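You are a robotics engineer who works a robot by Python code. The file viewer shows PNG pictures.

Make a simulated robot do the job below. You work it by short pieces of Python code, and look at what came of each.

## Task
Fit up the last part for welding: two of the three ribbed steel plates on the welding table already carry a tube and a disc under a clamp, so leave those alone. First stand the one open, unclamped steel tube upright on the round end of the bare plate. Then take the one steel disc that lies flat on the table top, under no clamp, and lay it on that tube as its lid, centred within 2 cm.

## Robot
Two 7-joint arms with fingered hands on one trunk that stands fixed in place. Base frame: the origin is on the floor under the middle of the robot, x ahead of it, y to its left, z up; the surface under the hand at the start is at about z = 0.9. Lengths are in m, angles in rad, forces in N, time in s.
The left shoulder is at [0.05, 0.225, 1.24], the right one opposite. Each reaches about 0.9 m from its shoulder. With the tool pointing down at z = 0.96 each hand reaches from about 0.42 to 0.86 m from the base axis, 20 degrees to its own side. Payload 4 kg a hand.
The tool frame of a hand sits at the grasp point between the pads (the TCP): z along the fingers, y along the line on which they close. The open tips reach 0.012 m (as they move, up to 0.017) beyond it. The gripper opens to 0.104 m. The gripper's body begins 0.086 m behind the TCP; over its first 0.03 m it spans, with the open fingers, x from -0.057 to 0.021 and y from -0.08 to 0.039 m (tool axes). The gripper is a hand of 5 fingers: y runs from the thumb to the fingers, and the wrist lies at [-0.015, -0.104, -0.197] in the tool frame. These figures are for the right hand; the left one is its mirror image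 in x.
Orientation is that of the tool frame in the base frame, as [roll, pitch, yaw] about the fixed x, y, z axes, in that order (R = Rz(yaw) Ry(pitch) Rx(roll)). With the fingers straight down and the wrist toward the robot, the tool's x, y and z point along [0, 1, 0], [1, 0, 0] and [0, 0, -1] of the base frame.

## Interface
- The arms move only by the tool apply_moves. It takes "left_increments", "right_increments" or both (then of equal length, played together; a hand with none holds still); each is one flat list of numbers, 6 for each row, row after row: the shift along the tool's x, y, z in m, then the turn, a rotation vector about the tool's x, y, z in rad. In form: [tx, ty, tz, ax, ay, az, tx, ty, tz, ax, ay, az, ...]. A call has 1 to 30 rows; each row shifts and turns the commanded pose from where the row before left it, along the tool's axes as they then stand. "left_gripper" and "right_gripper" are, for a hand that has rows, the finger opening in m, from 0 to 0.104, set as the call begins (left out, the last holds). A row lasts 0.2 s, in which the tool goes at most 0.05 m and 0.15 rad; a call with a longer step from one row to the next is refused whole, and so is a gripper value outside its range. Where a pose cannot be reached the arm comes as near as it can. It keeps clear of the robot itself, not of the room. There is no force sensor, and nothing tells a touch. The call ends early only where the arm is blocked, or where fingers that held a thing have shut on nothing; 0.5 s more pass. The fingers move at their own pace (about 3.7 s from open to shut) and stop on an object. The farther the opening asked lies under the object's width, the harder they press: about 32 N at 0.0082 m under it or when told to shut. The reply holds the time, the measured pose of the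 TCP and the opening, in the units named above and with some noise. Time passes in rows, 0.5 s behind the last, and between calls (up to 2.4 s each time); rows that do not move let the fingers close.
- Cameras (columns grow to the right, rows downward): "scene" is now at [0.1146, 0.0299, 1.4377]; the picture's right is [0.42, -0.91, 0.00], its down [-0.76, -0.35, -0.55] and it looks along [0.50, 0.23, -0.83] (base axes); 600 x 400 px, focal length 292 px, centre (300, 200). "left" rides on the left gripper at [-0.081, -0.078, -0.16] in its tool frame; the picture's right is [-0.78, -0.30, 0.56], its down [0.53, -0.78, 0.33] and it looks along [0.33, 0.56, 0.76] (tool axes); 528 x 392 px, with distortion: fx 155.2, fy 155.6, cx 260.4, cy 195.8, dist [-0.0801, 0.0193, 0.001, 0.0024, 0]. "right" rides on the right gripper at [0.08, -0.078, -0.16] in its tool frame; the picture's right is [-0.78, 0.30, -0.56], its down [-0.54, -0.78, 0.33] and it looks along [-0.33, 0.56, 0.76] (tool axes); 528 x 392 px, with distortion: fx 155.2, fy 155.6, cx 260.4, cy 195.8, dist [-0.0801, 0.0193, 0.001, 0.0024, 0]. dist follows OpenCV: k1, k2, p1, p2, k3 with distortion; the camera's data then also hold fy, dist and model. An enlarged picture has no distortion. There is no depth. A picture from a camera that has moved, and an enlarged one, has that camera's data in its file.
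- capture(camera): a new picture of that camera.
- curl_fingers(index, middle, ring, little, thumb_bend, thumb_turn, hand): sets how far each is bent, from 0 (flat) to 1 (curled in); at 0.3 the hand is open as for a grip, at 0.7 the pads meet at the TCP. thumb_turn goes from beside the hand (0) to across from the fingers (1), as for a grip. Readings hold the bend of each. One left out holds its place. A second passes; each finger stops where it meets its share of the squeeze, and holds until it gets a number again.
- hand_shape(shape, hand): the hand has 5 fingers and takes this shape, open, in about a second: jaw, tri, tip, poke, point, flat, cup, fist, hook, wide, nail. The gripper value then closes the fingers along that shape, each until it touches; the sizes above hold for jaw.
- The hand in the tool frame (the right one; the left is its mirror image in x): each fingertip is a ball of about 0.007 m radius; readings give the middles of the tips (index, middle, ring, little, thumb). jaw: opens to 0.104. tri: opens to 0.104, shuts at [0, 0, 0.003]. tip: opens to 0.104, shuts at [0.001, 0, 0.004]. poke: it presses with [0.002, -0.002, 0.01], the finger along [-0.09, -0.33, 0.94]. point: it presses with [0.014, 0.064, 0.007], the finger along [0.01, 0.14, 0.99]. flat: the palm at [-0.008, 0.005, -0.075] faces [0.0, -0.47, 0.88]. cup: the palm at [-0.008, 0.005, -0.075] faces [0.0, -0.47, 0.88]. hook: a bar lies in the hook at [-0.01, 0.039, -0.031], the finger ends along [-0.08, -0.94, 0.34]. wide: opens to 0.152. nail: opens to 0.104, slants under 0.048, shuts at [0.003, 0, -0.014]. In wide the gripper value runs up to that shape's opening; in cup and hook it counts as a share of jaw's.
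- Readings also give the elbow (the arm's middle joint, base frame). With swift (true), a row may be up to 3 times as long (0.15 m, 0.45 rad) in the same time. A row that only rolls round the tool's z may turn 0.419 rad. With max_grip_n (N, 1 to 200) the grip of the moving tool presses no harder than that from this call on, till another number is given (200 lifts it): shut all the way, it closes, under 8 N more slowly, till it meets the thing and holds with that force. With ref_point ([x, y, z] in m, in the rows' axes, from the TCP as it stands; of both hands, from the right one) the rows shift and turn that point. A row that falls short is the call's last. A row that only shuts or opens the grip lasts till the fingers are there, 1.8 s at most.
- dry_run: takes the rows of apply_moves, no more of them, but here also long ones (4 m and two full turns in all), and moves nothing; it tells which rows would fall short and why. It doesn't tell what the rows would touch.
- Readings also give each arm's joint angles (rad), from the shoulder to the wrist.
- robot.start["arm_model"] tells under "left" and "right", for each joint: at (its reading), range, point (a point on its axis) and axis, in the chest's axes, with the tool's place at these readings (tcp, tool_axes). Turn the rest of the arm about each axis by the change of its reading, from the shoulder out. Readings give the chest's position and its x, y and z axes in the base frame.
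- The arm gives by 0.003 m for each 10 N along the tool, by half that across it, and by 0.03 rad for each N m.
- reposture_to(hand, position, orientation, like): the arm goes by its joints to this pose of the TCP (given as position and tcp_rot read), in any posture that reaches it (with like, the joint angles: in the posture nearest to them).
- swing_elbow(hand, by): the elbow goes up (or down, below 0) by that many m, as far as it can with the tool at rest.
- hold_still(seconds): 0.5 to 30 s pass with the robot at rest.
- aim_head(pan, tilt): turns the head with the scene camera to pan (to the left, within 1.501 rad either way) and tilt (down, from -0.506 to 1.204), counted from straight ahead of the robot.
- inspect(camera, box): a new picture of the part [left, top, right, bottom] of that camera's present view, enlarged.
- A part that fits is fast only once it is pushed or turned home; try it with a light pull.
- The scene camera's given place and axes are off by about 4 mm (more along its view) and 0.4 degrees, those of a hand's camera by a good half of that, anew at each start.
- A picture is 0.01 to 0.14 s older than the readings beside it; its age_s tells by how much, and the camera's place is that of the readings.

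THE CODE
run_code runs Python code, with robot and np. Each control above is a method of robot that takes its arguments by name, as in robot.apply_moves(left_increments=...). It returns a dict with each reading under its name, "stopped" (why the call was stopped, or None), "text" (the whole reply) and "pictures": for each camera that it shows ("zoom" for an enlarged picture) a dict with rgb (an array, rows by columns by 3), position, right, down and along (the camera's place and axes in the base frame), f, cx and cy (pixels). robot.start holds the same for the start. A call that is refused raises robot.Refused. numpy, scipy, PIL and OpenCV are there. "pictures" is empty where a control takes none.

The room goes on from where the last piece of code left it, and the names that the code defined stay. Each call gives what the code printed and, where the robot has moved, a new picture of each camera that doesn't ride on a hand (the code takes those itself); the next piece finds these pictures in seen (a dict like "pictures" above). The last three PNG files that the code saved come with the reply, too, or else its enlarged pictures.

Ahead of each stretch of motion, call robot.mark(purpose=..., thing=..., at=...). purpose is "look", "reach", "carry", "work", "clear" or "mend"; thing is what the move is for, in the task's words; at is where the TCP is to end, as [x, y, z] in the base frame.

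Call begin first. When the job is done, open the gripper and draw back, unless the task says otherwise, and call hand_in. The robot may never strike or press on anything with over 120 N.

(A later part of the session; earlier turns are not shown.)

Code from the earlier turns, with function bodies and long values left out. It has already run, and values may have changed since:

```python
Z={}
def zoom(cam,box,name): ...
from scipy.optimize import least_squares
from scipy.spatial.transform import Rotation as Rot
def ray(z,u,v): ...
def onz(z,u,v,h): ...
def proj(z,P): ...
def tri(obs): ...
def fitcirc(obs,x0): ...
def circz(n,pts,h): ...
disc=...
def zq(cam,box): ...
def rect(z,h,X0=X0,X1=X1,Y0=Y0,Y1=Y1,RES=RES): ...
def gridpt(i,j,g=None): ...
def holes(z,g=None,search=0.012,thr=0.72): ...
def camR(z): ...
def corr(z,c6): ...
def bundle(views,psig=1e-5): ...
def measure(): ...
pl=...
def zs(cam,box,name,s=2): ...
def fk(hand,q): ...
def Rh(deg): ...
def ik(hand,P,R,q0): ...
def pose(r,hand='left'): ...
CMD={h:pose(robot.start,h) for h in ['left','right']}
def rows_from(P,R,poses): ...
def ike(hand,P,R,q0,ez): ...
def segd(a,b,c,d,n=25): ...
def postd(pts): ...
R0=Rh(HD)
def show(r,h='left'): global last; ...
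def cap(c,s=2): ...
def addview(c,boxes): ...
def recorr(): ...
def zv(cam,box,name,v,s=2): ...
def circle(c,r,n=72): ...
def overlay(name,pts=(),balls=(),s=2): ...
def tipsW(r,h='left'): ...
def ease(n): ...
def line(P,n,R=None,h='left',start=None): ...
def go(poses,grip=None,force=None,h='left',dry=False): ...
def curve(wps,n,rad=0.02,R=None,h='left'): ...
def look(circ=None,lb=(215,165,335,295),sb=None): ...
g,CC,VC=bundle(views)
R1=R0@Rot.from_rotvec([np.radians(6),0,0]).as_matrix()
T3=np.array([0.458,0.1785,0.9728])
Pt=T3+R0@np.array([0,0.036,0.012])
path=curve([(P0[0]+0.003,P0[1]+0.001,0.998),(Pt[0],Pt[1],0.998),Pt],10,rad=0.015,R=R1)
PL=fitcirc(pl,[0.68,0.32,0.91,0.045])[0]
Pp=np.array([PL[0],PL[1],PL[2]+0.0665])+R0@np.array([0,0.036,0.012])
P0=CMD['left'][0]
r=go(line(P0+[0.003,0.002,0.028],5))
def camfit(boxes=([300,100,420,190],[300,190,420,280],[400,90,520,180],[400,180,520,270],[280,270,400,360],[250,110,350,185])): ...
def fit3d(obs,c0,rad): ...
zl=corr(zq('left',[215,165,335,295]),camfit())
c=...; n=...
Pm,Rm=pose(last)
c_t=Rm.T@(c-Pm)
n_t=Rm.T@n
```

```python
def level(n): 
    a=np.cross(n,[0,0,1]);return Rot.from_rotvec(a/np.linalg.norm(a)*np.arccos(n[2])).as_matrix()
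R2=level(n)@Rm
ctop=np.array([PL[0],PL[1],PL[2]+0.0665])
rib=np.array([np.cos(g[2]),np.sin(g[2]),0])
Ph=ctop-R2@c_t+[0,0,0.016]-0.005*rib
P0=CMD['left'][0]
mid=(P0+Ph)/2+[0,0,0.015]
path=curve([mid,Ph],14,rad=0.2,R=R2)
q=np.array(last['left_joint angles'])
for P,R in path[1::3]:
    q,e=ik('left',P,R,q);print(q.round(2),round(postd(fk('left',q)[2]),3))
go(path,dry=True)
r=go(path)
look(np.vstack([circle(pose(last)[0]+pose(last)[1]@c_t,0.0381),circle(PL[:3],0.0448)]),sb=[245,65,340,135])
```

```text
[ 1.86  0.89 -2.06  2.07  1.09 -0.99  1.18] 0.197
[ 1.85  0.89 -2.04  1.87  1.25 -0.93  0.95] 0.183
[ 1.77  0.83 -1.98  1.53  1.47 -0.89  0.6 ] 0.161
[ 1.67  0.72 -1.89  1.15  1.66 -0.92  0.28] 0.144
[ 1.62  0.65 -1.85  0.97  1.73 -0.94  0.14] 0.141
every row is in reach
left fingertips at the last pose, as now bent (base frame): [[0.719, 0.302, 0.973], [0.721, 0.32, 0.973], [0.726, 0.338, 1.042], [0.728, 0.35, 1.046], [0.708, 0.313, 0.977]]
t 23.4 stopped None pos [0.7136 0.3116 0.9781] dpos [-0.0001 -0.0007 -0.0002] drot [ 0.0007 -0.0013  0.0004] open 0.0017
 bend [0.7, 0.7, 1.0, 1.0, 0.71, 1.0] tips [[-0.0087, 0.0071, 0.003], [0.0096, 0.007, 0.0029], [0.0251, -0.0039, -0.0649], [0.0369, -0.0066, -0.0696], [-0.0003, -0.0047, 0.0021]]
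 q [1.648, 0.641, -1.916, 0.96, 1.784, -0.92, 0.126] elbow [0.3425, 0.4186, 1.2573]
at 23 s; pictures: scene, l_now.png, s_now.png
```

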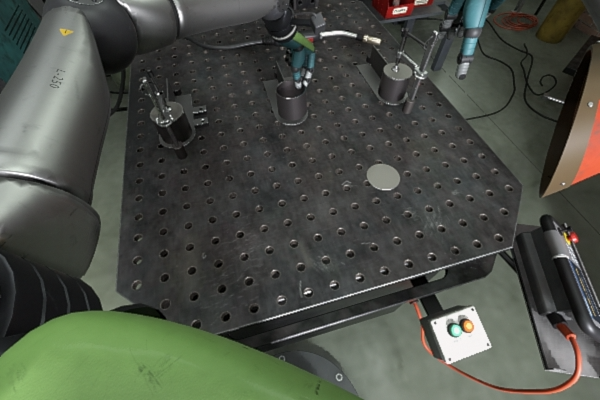

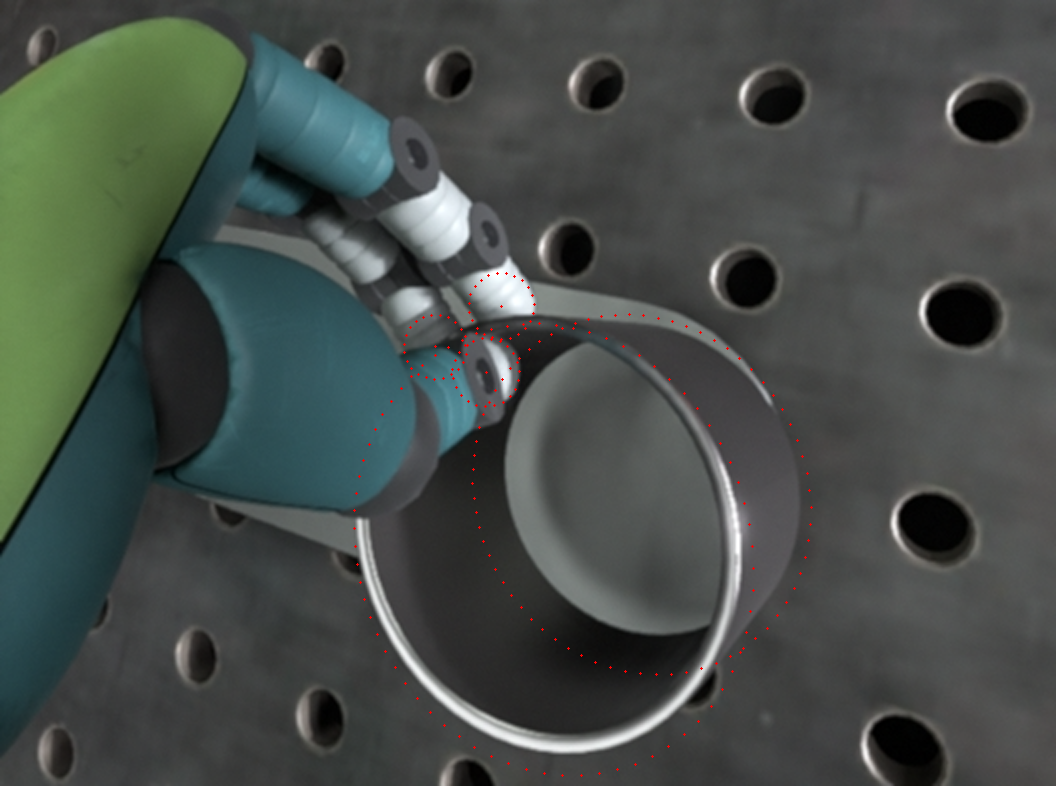

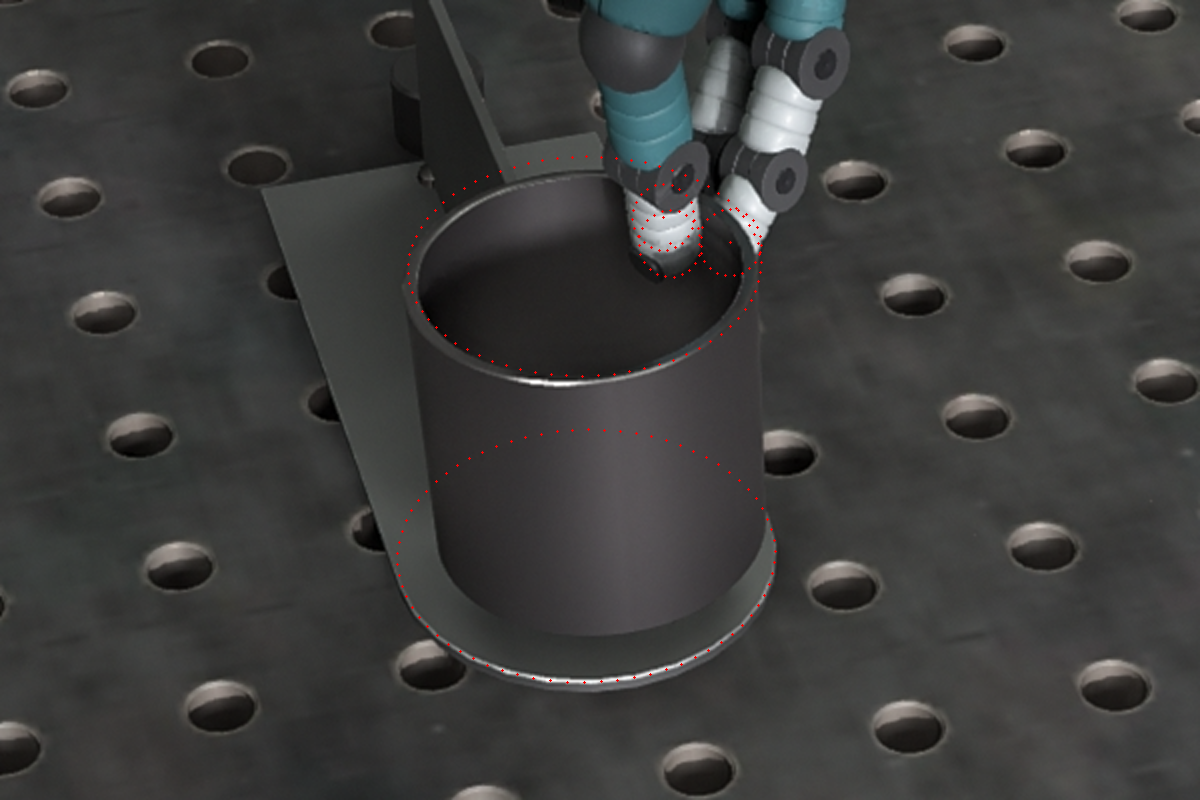

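```python
zl=corr(zq('left',[215,165,335,295]),camfit())
c,n=fit3d([(zl,[(356,530),(385,632),(450,713),(565,753),(665,719),(726,630),(743,540),(716,430),(645,350),(545,316)],0,None),
 (zl,[(505,465),(525,385),(580,347),(533,565),(595,620),(660,635)],-0.0665,0.0355),
 (Z['s_now'],[(404,290),(445,212),(520,178),(590,170),(758,265),(725,333),(650,373),(560,386),(470,367),(420,328)],0,None),
 (Z['s_now'],[(445,575),(500,617),(590,635),(690,614),(750,565)],-0.0665,None)],ctop+[0,0,0.015],0.0382)
print('bottom',c-n*0.0665,'lowest',(c-n*0.0665)[2]-0.038*np.hypot(*n[:2]),'plate',PL)
def ring(c,n,r): return (circle([0,0,0],r)@level(n))+c
zv('right',[85,75,185,165],'r_now',2);overlay('r_now',np.vstack([ring(c,n,0.0382),ring(c-0.0665*n,n,0.0382)]))
```

```text
22 holes [ 0.0017  0.0026 -0.0028 -0.002   0.0053  0.0023]
centre [0.6738 0.3171 0.9904] normal [-0.0009  0.0369  0.9993] tilt 2.1 err 0.001
bottom [0.6738 0.3146 0.924 ] lowest 0.9225833899546966 plate [0.6796 0.3211 0.9095 0.0448]
at 23 s; pictures: r_now.png
```

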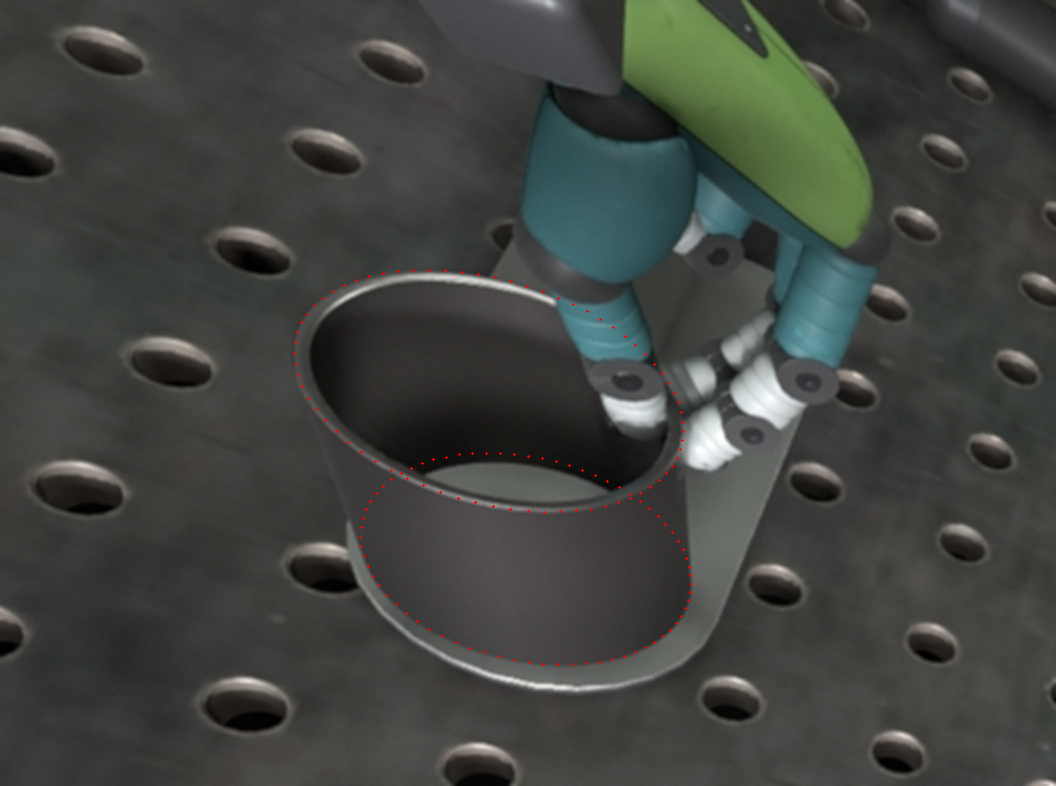

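```python
b=c-0.0665*n;L=level(n);P0,Ra=CMD['left']
Pset=np.array([PL[0],PL[1],PL[2]-0.0015])+L@(P0-b);R3=L@Ra
print(Pset-P0)
robot.mark(purpose='carry',thing='open steel tube',at=Pset.tolist())
r=go(curve([Pset+[0,0,0.007],Pset],7,rad=0.005,R=R3))
look(np.vstack([circle(ctop,0.0381),circle(PL[:3],0.0381)]),sb=[245,65,340,135])
zv('right',[85,75,185,165],'r_now',2);overlay('r_now',np.vstack([circle(ctop,0.0381),circle(PL[:3],0.0381)]))
```

```text
[ 0.0058  0.0045 -0.0161]
t 25.2 stopped None pos [0.7194 0.3149 0.9633] dpos [-0.0001 -0.0019  0.0011] drot [-0.0006 -0.0032  0.002 ] open 0.0026
 bend [0.7, 0.7, 1.0, 1.0, 0.71, 1.0] tips [[-0.0087, 0.007, 0.0034], [0.0103, 0.0071, 0.0033], [0.0251, -0.0039, -0.0649], [0.0369, -0.0066, -0.0696], [-0.0003, -0.0047, 0.0021]]
 q [1.621, 0.614, -1.922, 0.92, 1.761, -0.908, 0.12] elbow [0.3487, 0.4102, 1.2493]
at 25 s; pictures: scene, l_now.png, s_now.png, r_now.png
```

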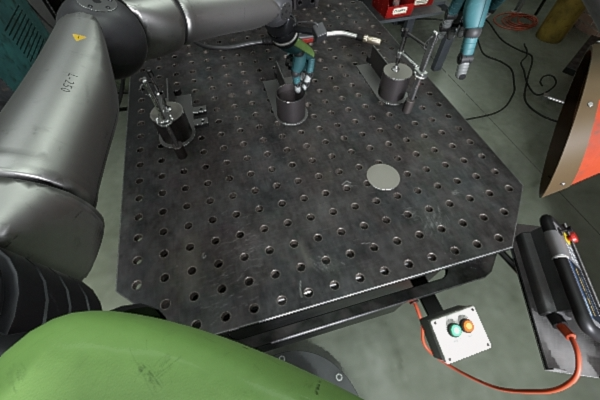

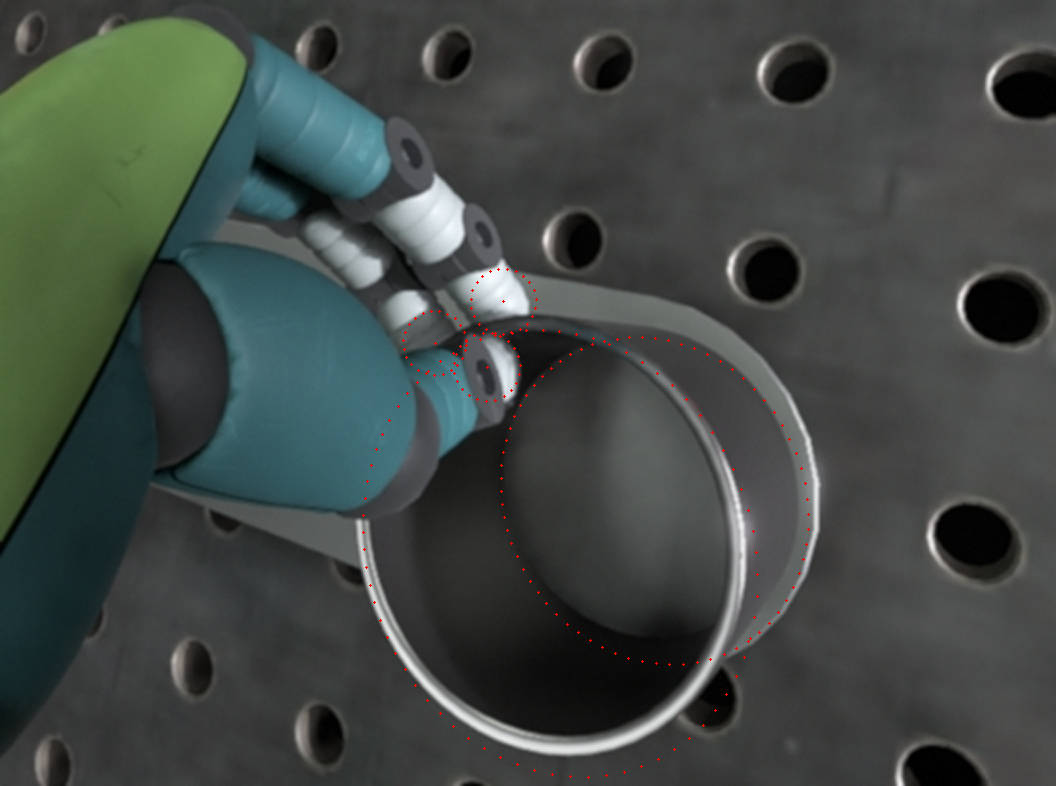

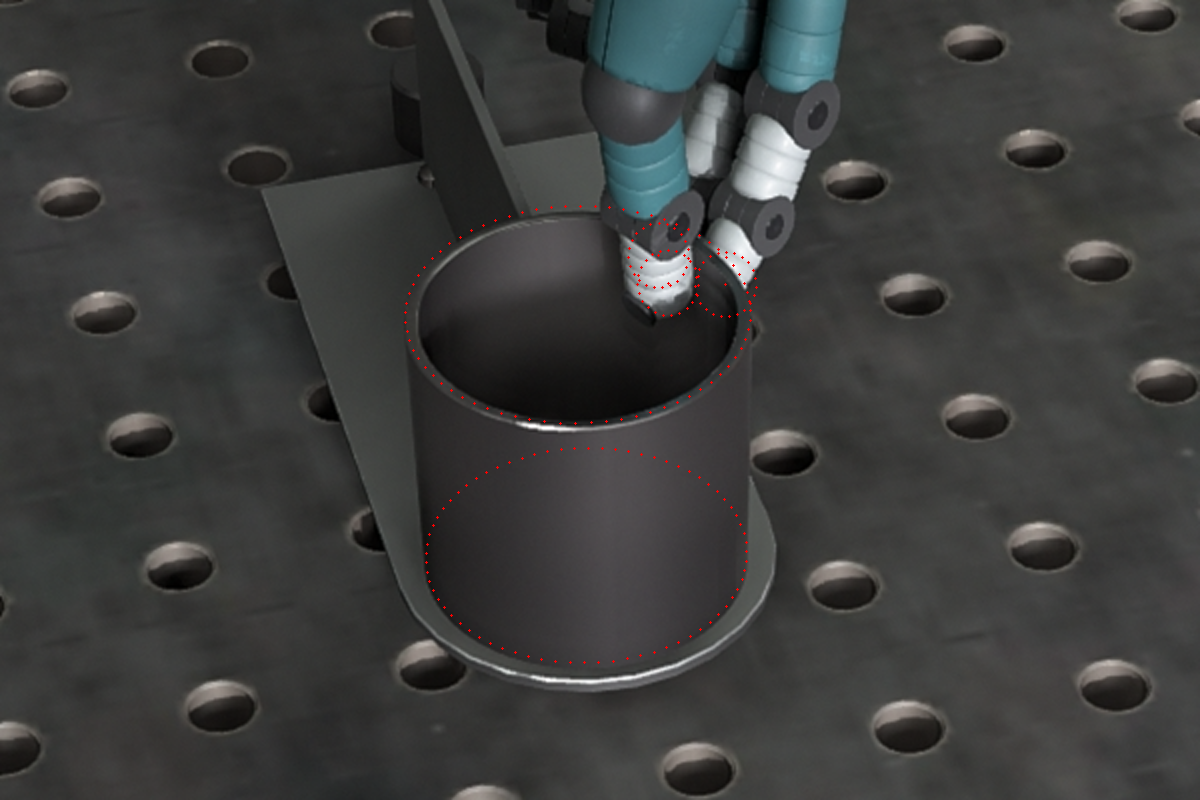

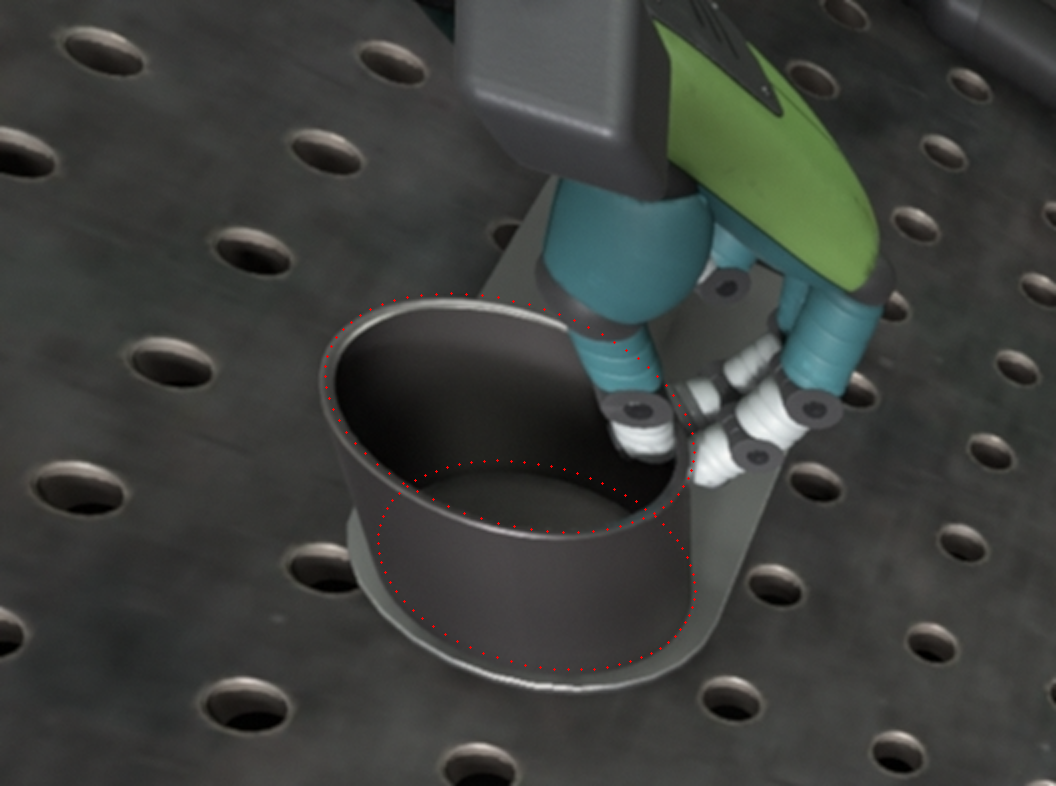

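```python
P0=CMD['left'][0];Pu=P0+[-0.002,-0.002,0.045]
robot.mark(purpose='clear',thing='open steel tube',at=Pu.tolist())
r=go([CMD['left']],grip=0.026)
r=go(line(Pu,5),grip=0.045)
look(np.vstack([circle(ctop,0.0381),circle(PL[:3],0.0381)]),sb=[245,65,340,135])
zv('right',[85,75,185,165],'r_now',2);overlay('r_now',np.vstack([circle(ctop,0.0381),circle(PL[:3],0.0381)]))
```

```text
t 26.8 stopped None pos [0.7202 0.3163 0.9614] dpos [ 0.0007 -0.0005 -0.0008] drot [ 0.0034 -0.0032  0.002 ] open 0.0263
 bend [0.6, 0.6, 0.95, 0.96, 0.59, 1.0] tips [[-0.0087, 0.02, 0.0032], [0.009, 0.0205, 0.0038], [0.0249, -0.0069, -0.0554], [0.0357, -0.0078, -0.0626], [-0.0001, -0.021, 0.0023]]
 q [1.618, 0.611, -1.922, 0.916, 1.761, -0.911, 0.119] elbow [0.3471, 0.4102, 1.2477]
t 28.1 stopped None pos [0.7172 0.3139 1.0081] dpos [-0.0003 -0.0009  0.0009] drot [ 0.0034 -0.0032  0.002 ] open 0.0456
 bend [0.52, 0.53, 0.95, 0.96, 0.51, 1.0] tips [[-0.0094, 0.0295, 0.0047], [0.0087, 0.0301, 0.0035], [0.0249, -0.0069, -0.0554], [0.0357, -0.0078, -0.0626], [0.0001, -0.0308, 0.0017]]
 q [1.688, 0.632, -1.895, 0.958, 1.747, -0.99, 0.141] elbow [0.3423, 0.4151, 1.2683]
at 28 s; pictures: scene, l_now.png, s_now.png, r_now.png
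```

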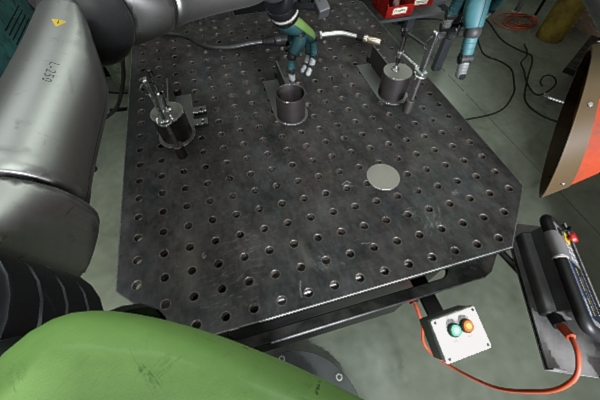

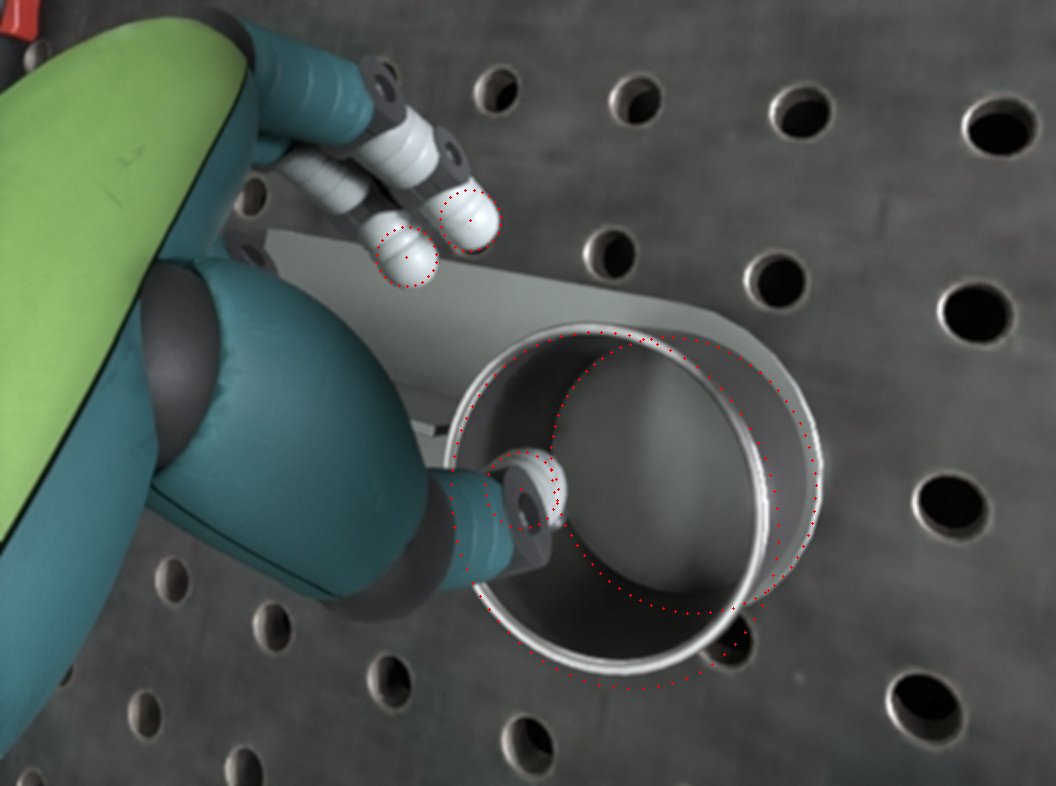

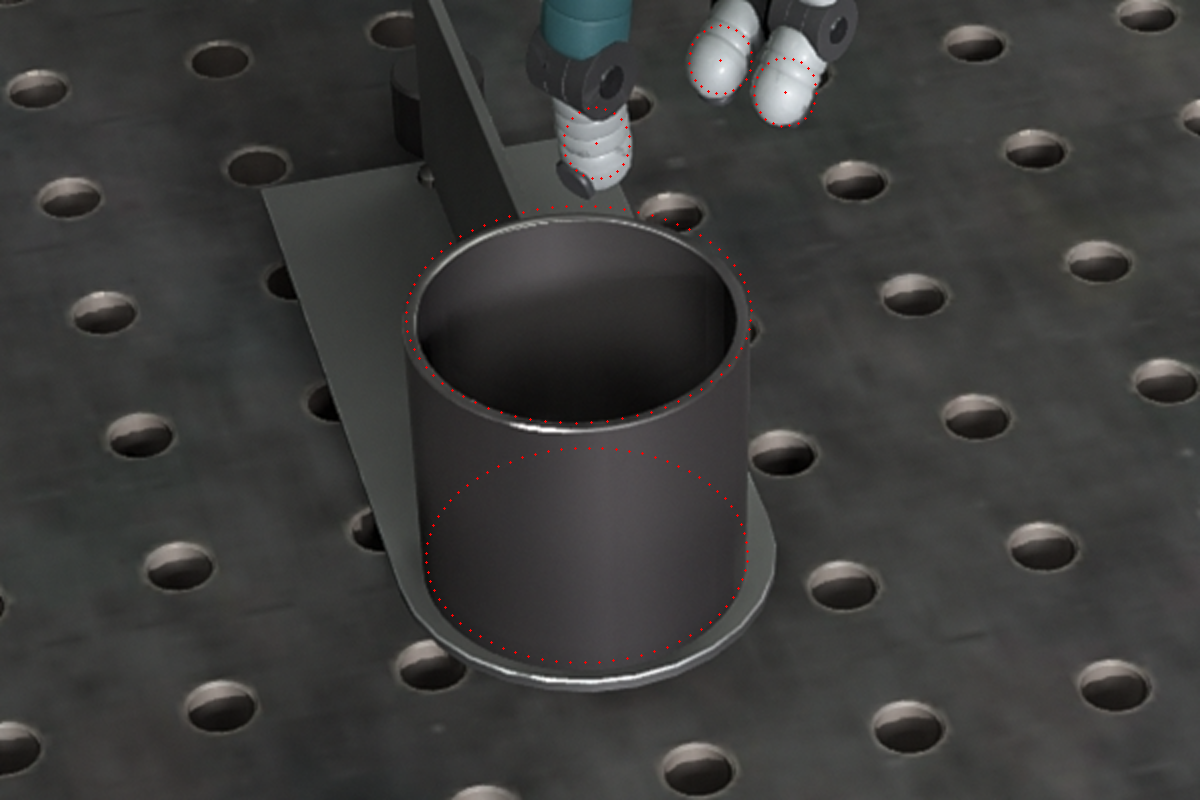

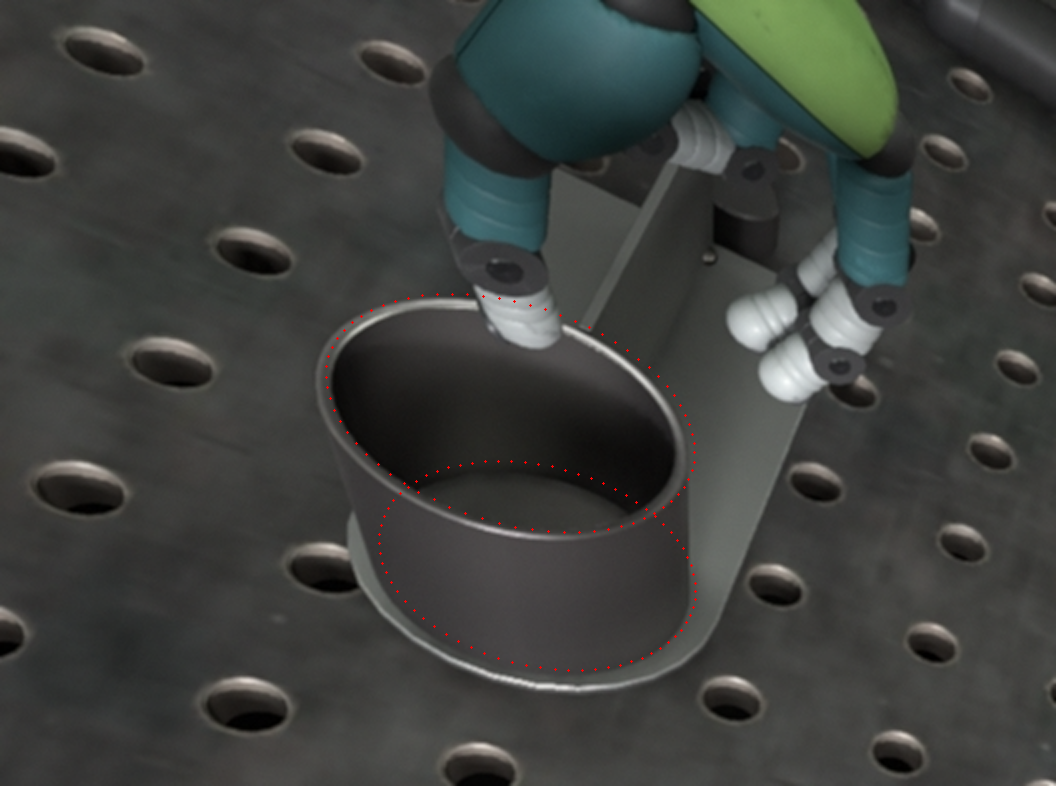

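```python
TB,e=fitcirc({'s_now':[(402/2,325/2),(750/2,320/2),(575/2,213/2),(560/2,433/2),(450/2,246/2),(700/2,395/2),(700/2,247/2),(450/2,400/2)],'r_now':[(317/2,375/2),(440/2,297/2),(688/2,460/2),(560/2,542/2),(400/2,490/2),(620/2,353/2)]},[0.68,0.32,0.975,0.038]);print('tube top',TB,e)
DC,e=fitcirc(disc,[0.57,0.03,0.91,0.038]);print('disc',DC,e)
RD=Rh(-12);ZT=g[3]
Pd=np.array([DC[0],DC[1],ZT+0.010])
Ph=Pd+[0,0,0.012]
P0=CMD['left'][0]
path=curve([(Ph[0]+0.005,Ph[1]+0.01,0.985),Ph],15,rad=0.06,R=RD)
go(path,dry=True)
robot.mark(purpose='reach',thing='steel disc',at=Pd.tolist())
r=go(path,grip=0.083)
cf=camfit()
Z['l_now']=corr(zq('left',[225,165,335,290]),cf);overlay('l_now',circle(DC[:3],DC[3]),tipsW(last)[[0,1,4]])
zv('scene',[345,145,425,200],'s_now',0);overlay('s_now',circle(DC[:3],DC[3]),tipsW(last)[[0,1,4]])
zv('right',[120,205,220,295],'r_now',2);overlay('r_now',circle(DC[:3],DC[3]),tipsW(last)[[0,1,4]])
```

```text
tube top [0.6775 0.321  0.9753 0.0384] 0.0014
disc [0.5723 0.0349 0.9089 0.0376] 0.0009
every row is in reach
left fingertips at the last pose, as now bent (base frame): [[0.599, 0.019, 0.924], [0.603, 0.037, 0.924], [0.57, 0.06, 0.983], [0.571, 0.071, 0.99], [0.541, 0.041, 0.926]]
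t 31.5 stopped None pos [0.5719 0.0346 0.9288] dpos [-0.0004 -0.0003  0.0005] drot [ 0.0066 -0.002   0.0004] open 0.0848
 bend [0.38, 0.39, 0.95, 0.96, 0.37, 0.99] tips [[-0.0093, 0.0482, 0.0042], [0.0096, 0.0486, 0.0039], [0.0249, -0.0069, -0.0554], [0.0357, -0.0078, -0.0626], [0.0008, -0.0504, 0.0033]]
 q [1.7, 0.419, -2.072, 1.759, 0.881, -0.922, 1.491] elbow [0.375, 0.3515, 1.2729]
13 holes [-0.0013  0.0022 -0.0024 -0.0032 -0.0017  0.002 ]
at 32 s; pictures: scene, l_now.png, s_now.png, r_now.png
```

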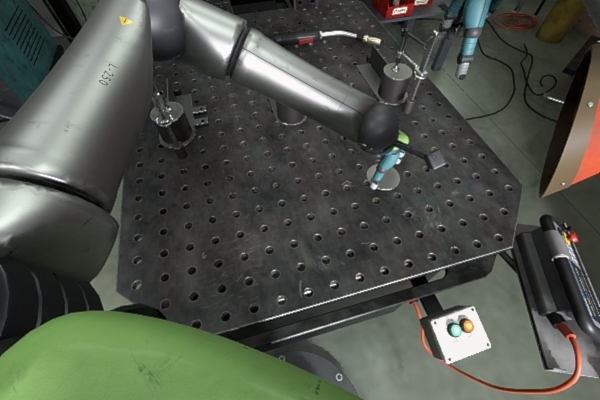

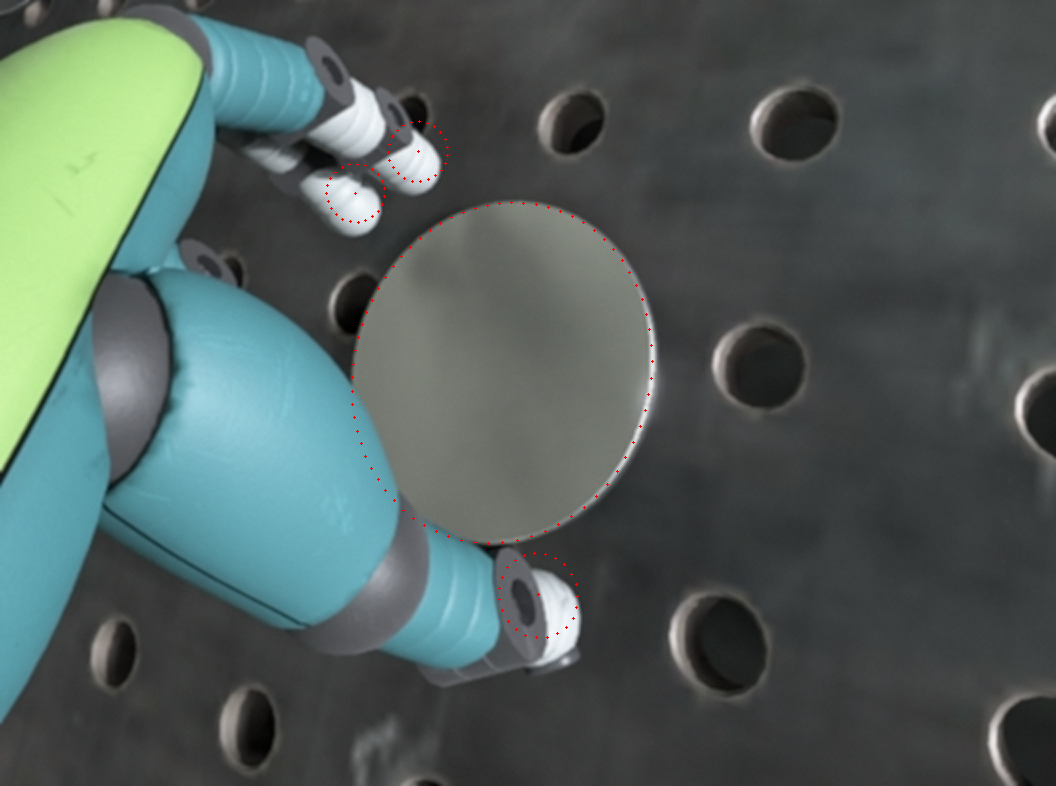

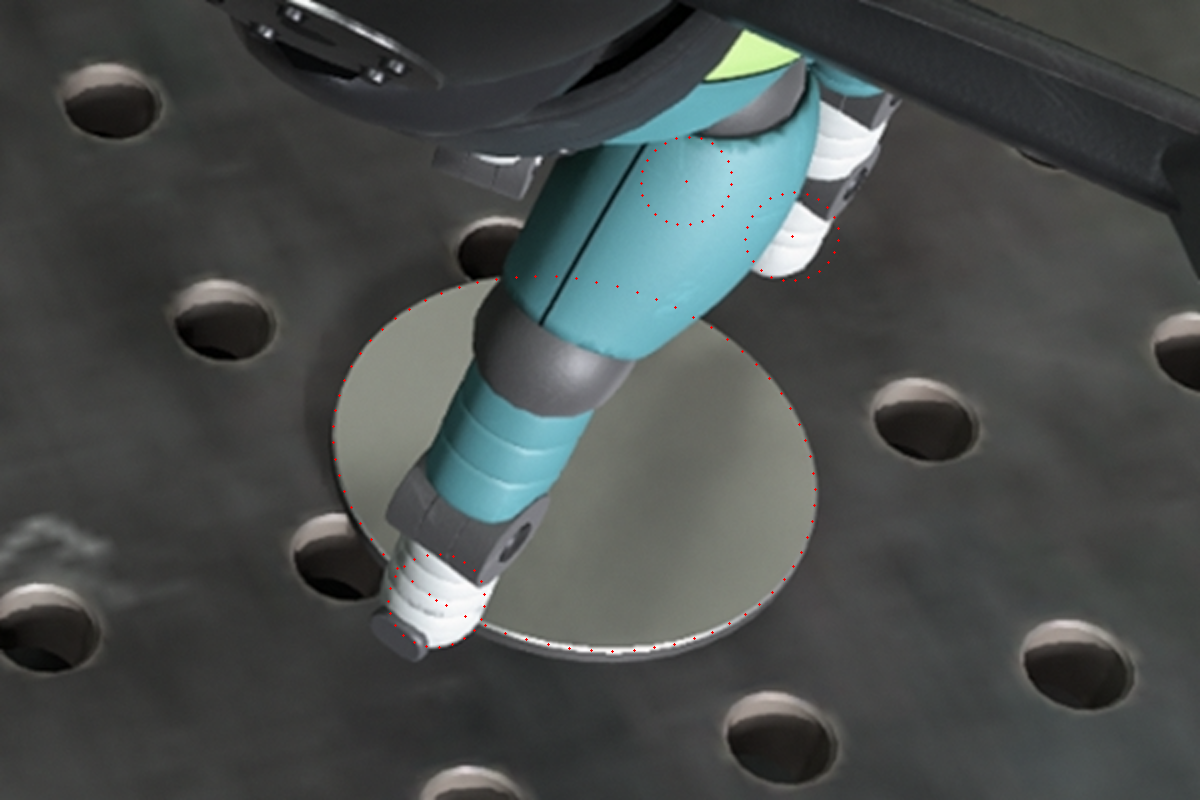

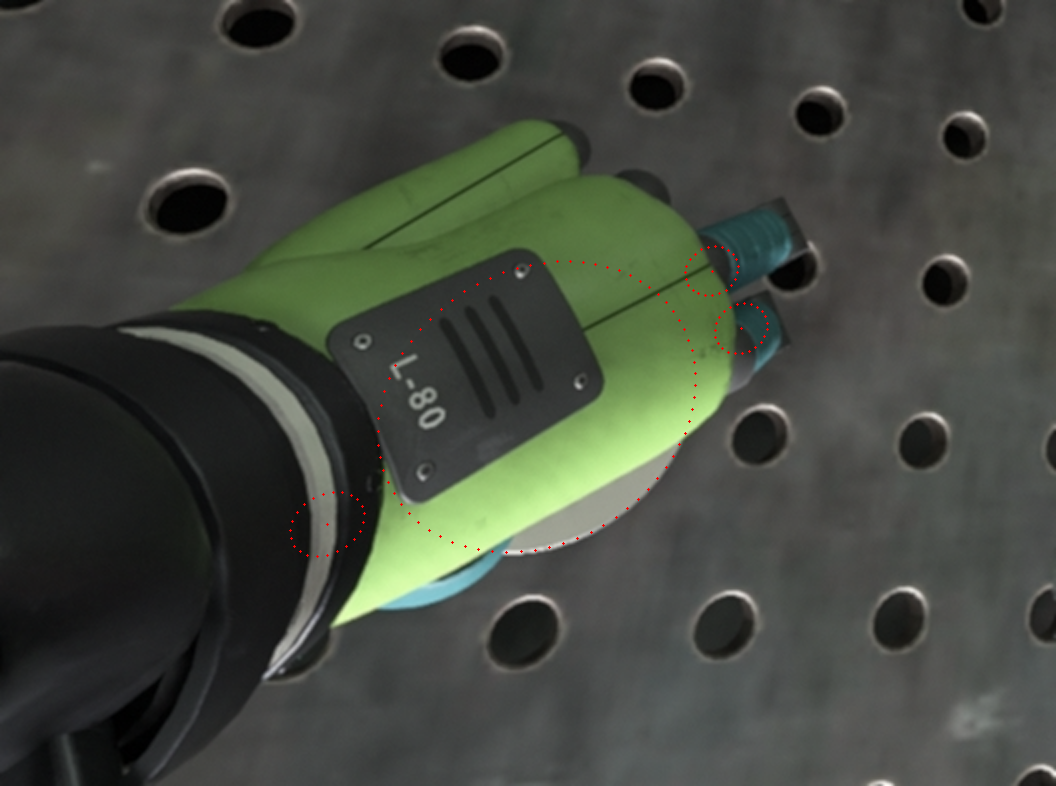

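```python
tw=tipsW(last)
for nm,k,a,b in [('index',0,(412,165),(779,233)),('thumb',4,(538,614),(433,599))]:
    P,e=tri([('l_now',a[0]/2,a[1]/2),('s_now',b[0]/2,b[1]/2)]);print(nm,P,e,'reading',tw[k],'diff tool',RD.T@(P-tw[k]),'rel disc',RD.T@(P-np.array([*DC[:2],ZT])))
# hand shift implied by the camera fit
z0=corr(zq('left',[225,165,335,290]),CC['left']);z1=Z['l_now']
for k in (0,1,4):
    P=z1['position']+camR(z1)@camR(z0).T@(tw[k]-z0['position']);print(RD.T@(P-tw[k]))
zs('left',[250,245,305,290],'l_th');zs('left',[240,175,285,215],'l_fi');zs('left',[280,195,320,250],'l_edge');
```

```text
index [0.6121 0.0176 0.9289] [np.float64(0.0003), np.float64(0.0003)] reading [0.6171 0.0155 0.9243] diff tool [ 0.0011 -0.0053 -0.0046] rel disc [-0.0086  0.0425 -0.0226]
thumb [0.5194 0.0462 0.93  ] [np.float64(0.0002), np.float64(0.0002)] reading [0.5228 0.0459 0.9258] diff tool [-0.0004 -0.0033 -0.0042] rel disc [ 0.0001 -0.0541 -0.0237]
[ 0.002  -0.0031 -0.0018]
[ 0.002  -0.0031 -0.0019]
[ 0.002  -0.0031 -0.0021]
at 32 s; pictures: l_th.png, l_fi.png, l_edge.png
```

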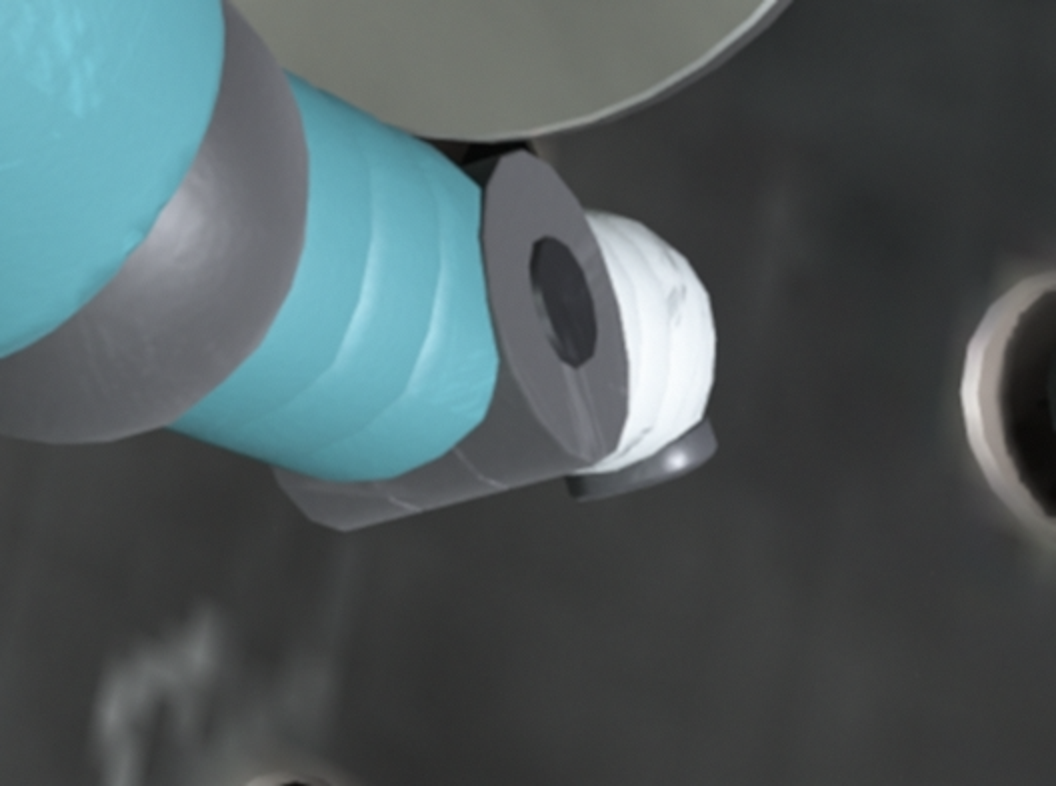

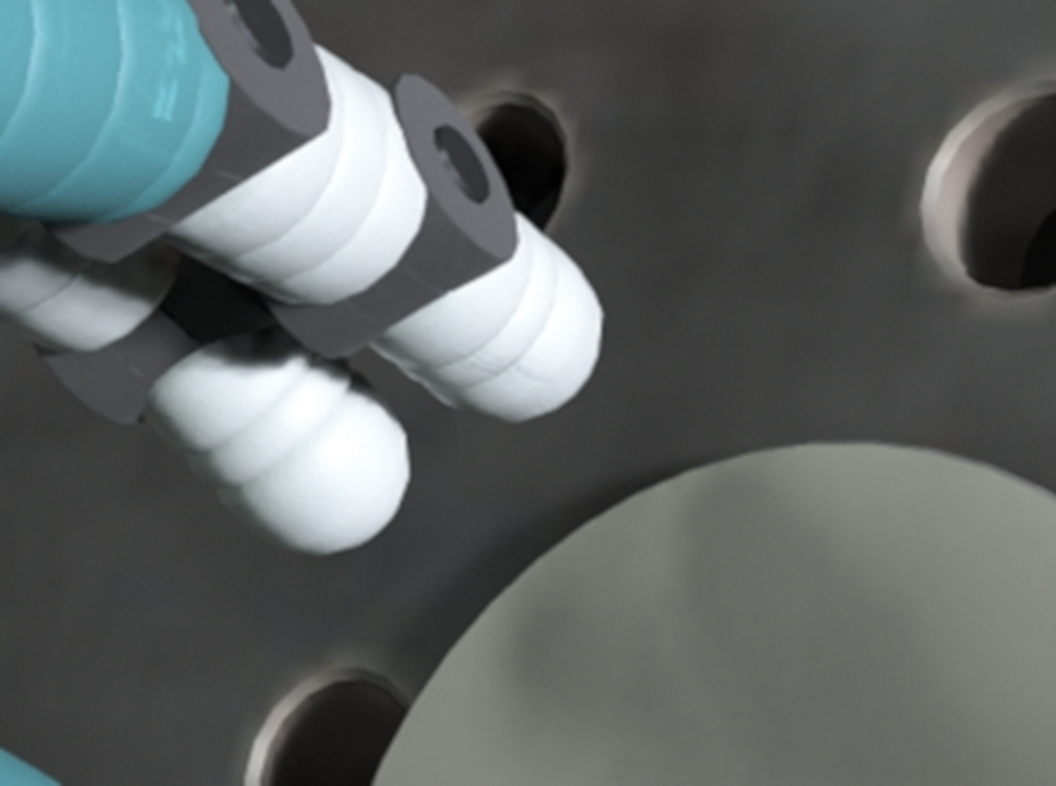

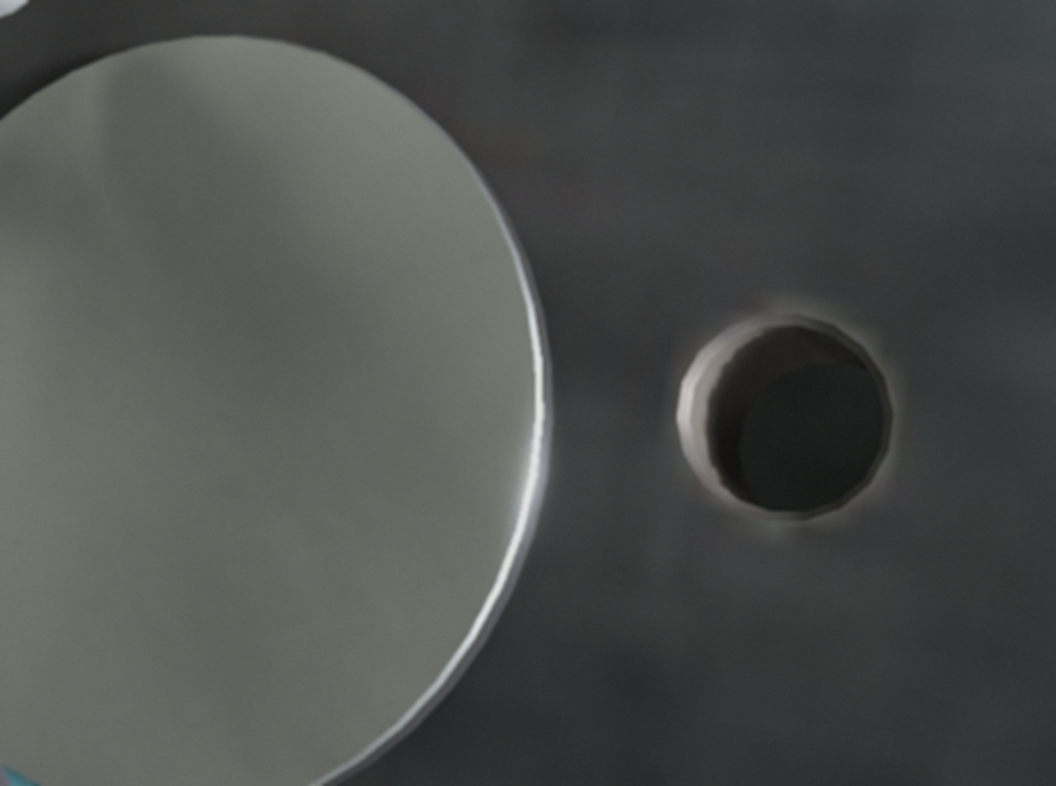

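```python
P0=CMD['left'][0]
P1=P0+RD@np.array([-0.001,0.0045,0.008]);P2=P0+RD@np.array([-0.001,0.0045,0.016])
r=go(curve([P1,P2],6,rad=0.005),grip=0.079,force=12)
def look2(circ=None,sb=(345,145,425,200)):
    global cf,dT
    cf=camfit();zr=zq('left',[225,165,335,290]);z0=corr(zr,CC['left']);z1=Z['l_now']=corr(zr,cf)
    tw=np.array([z1['position']+camR(z1)@camR(z0).T@(P-z0['position']) for P in tipsW(last)[[0,1,4]]])
    print('tips rel disc',(tw-np.array([*DC[:2],ZT]))@RD)
    circ=circle(DC[:3],DC[3]) if circ is None else circ
    overlay('l_now',circ,tw);zv('scene',list(sb),'s_now',0);overlay('s_now',circ,tw)
look2()
```

```text
t 33.1 stopped None pos [0.5748 0.0319 0.9134] dpos [-0.0017 -0.0011  0.0011] drot [ 0.0066 -0.002   0.0004] open 0.0778
 bend [0.4, 0.4, 0.95, 0.96, 0.4, 0.99] tips [[-0.0091, 0.0465, 0.0042], [0.0093, 0.0464, 0.0039], [0.0247, -0.0064, -0.0559], [0.0361, -0.0095, -0.0618], [-0.0001, -0.0462, 0.0032]]
 q [1.663, 0.401, -2.073, 1.723, 0.855, -0.908, 1.494] elbow [0.377, 0.3444, 1.2595]
10 holes [-0.002   0.0018 -0.0024 -0.0015 -0.0043 -0.0001]
tips rel disc [[-0.0089  0.0475 -0.0054]
 [ 0.0095  0.0473 -0.0057]
 [-0.0001 -0.0452 -0.0069]]
at 33 s; pictures: scene, l_now.png, s_now.png
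```

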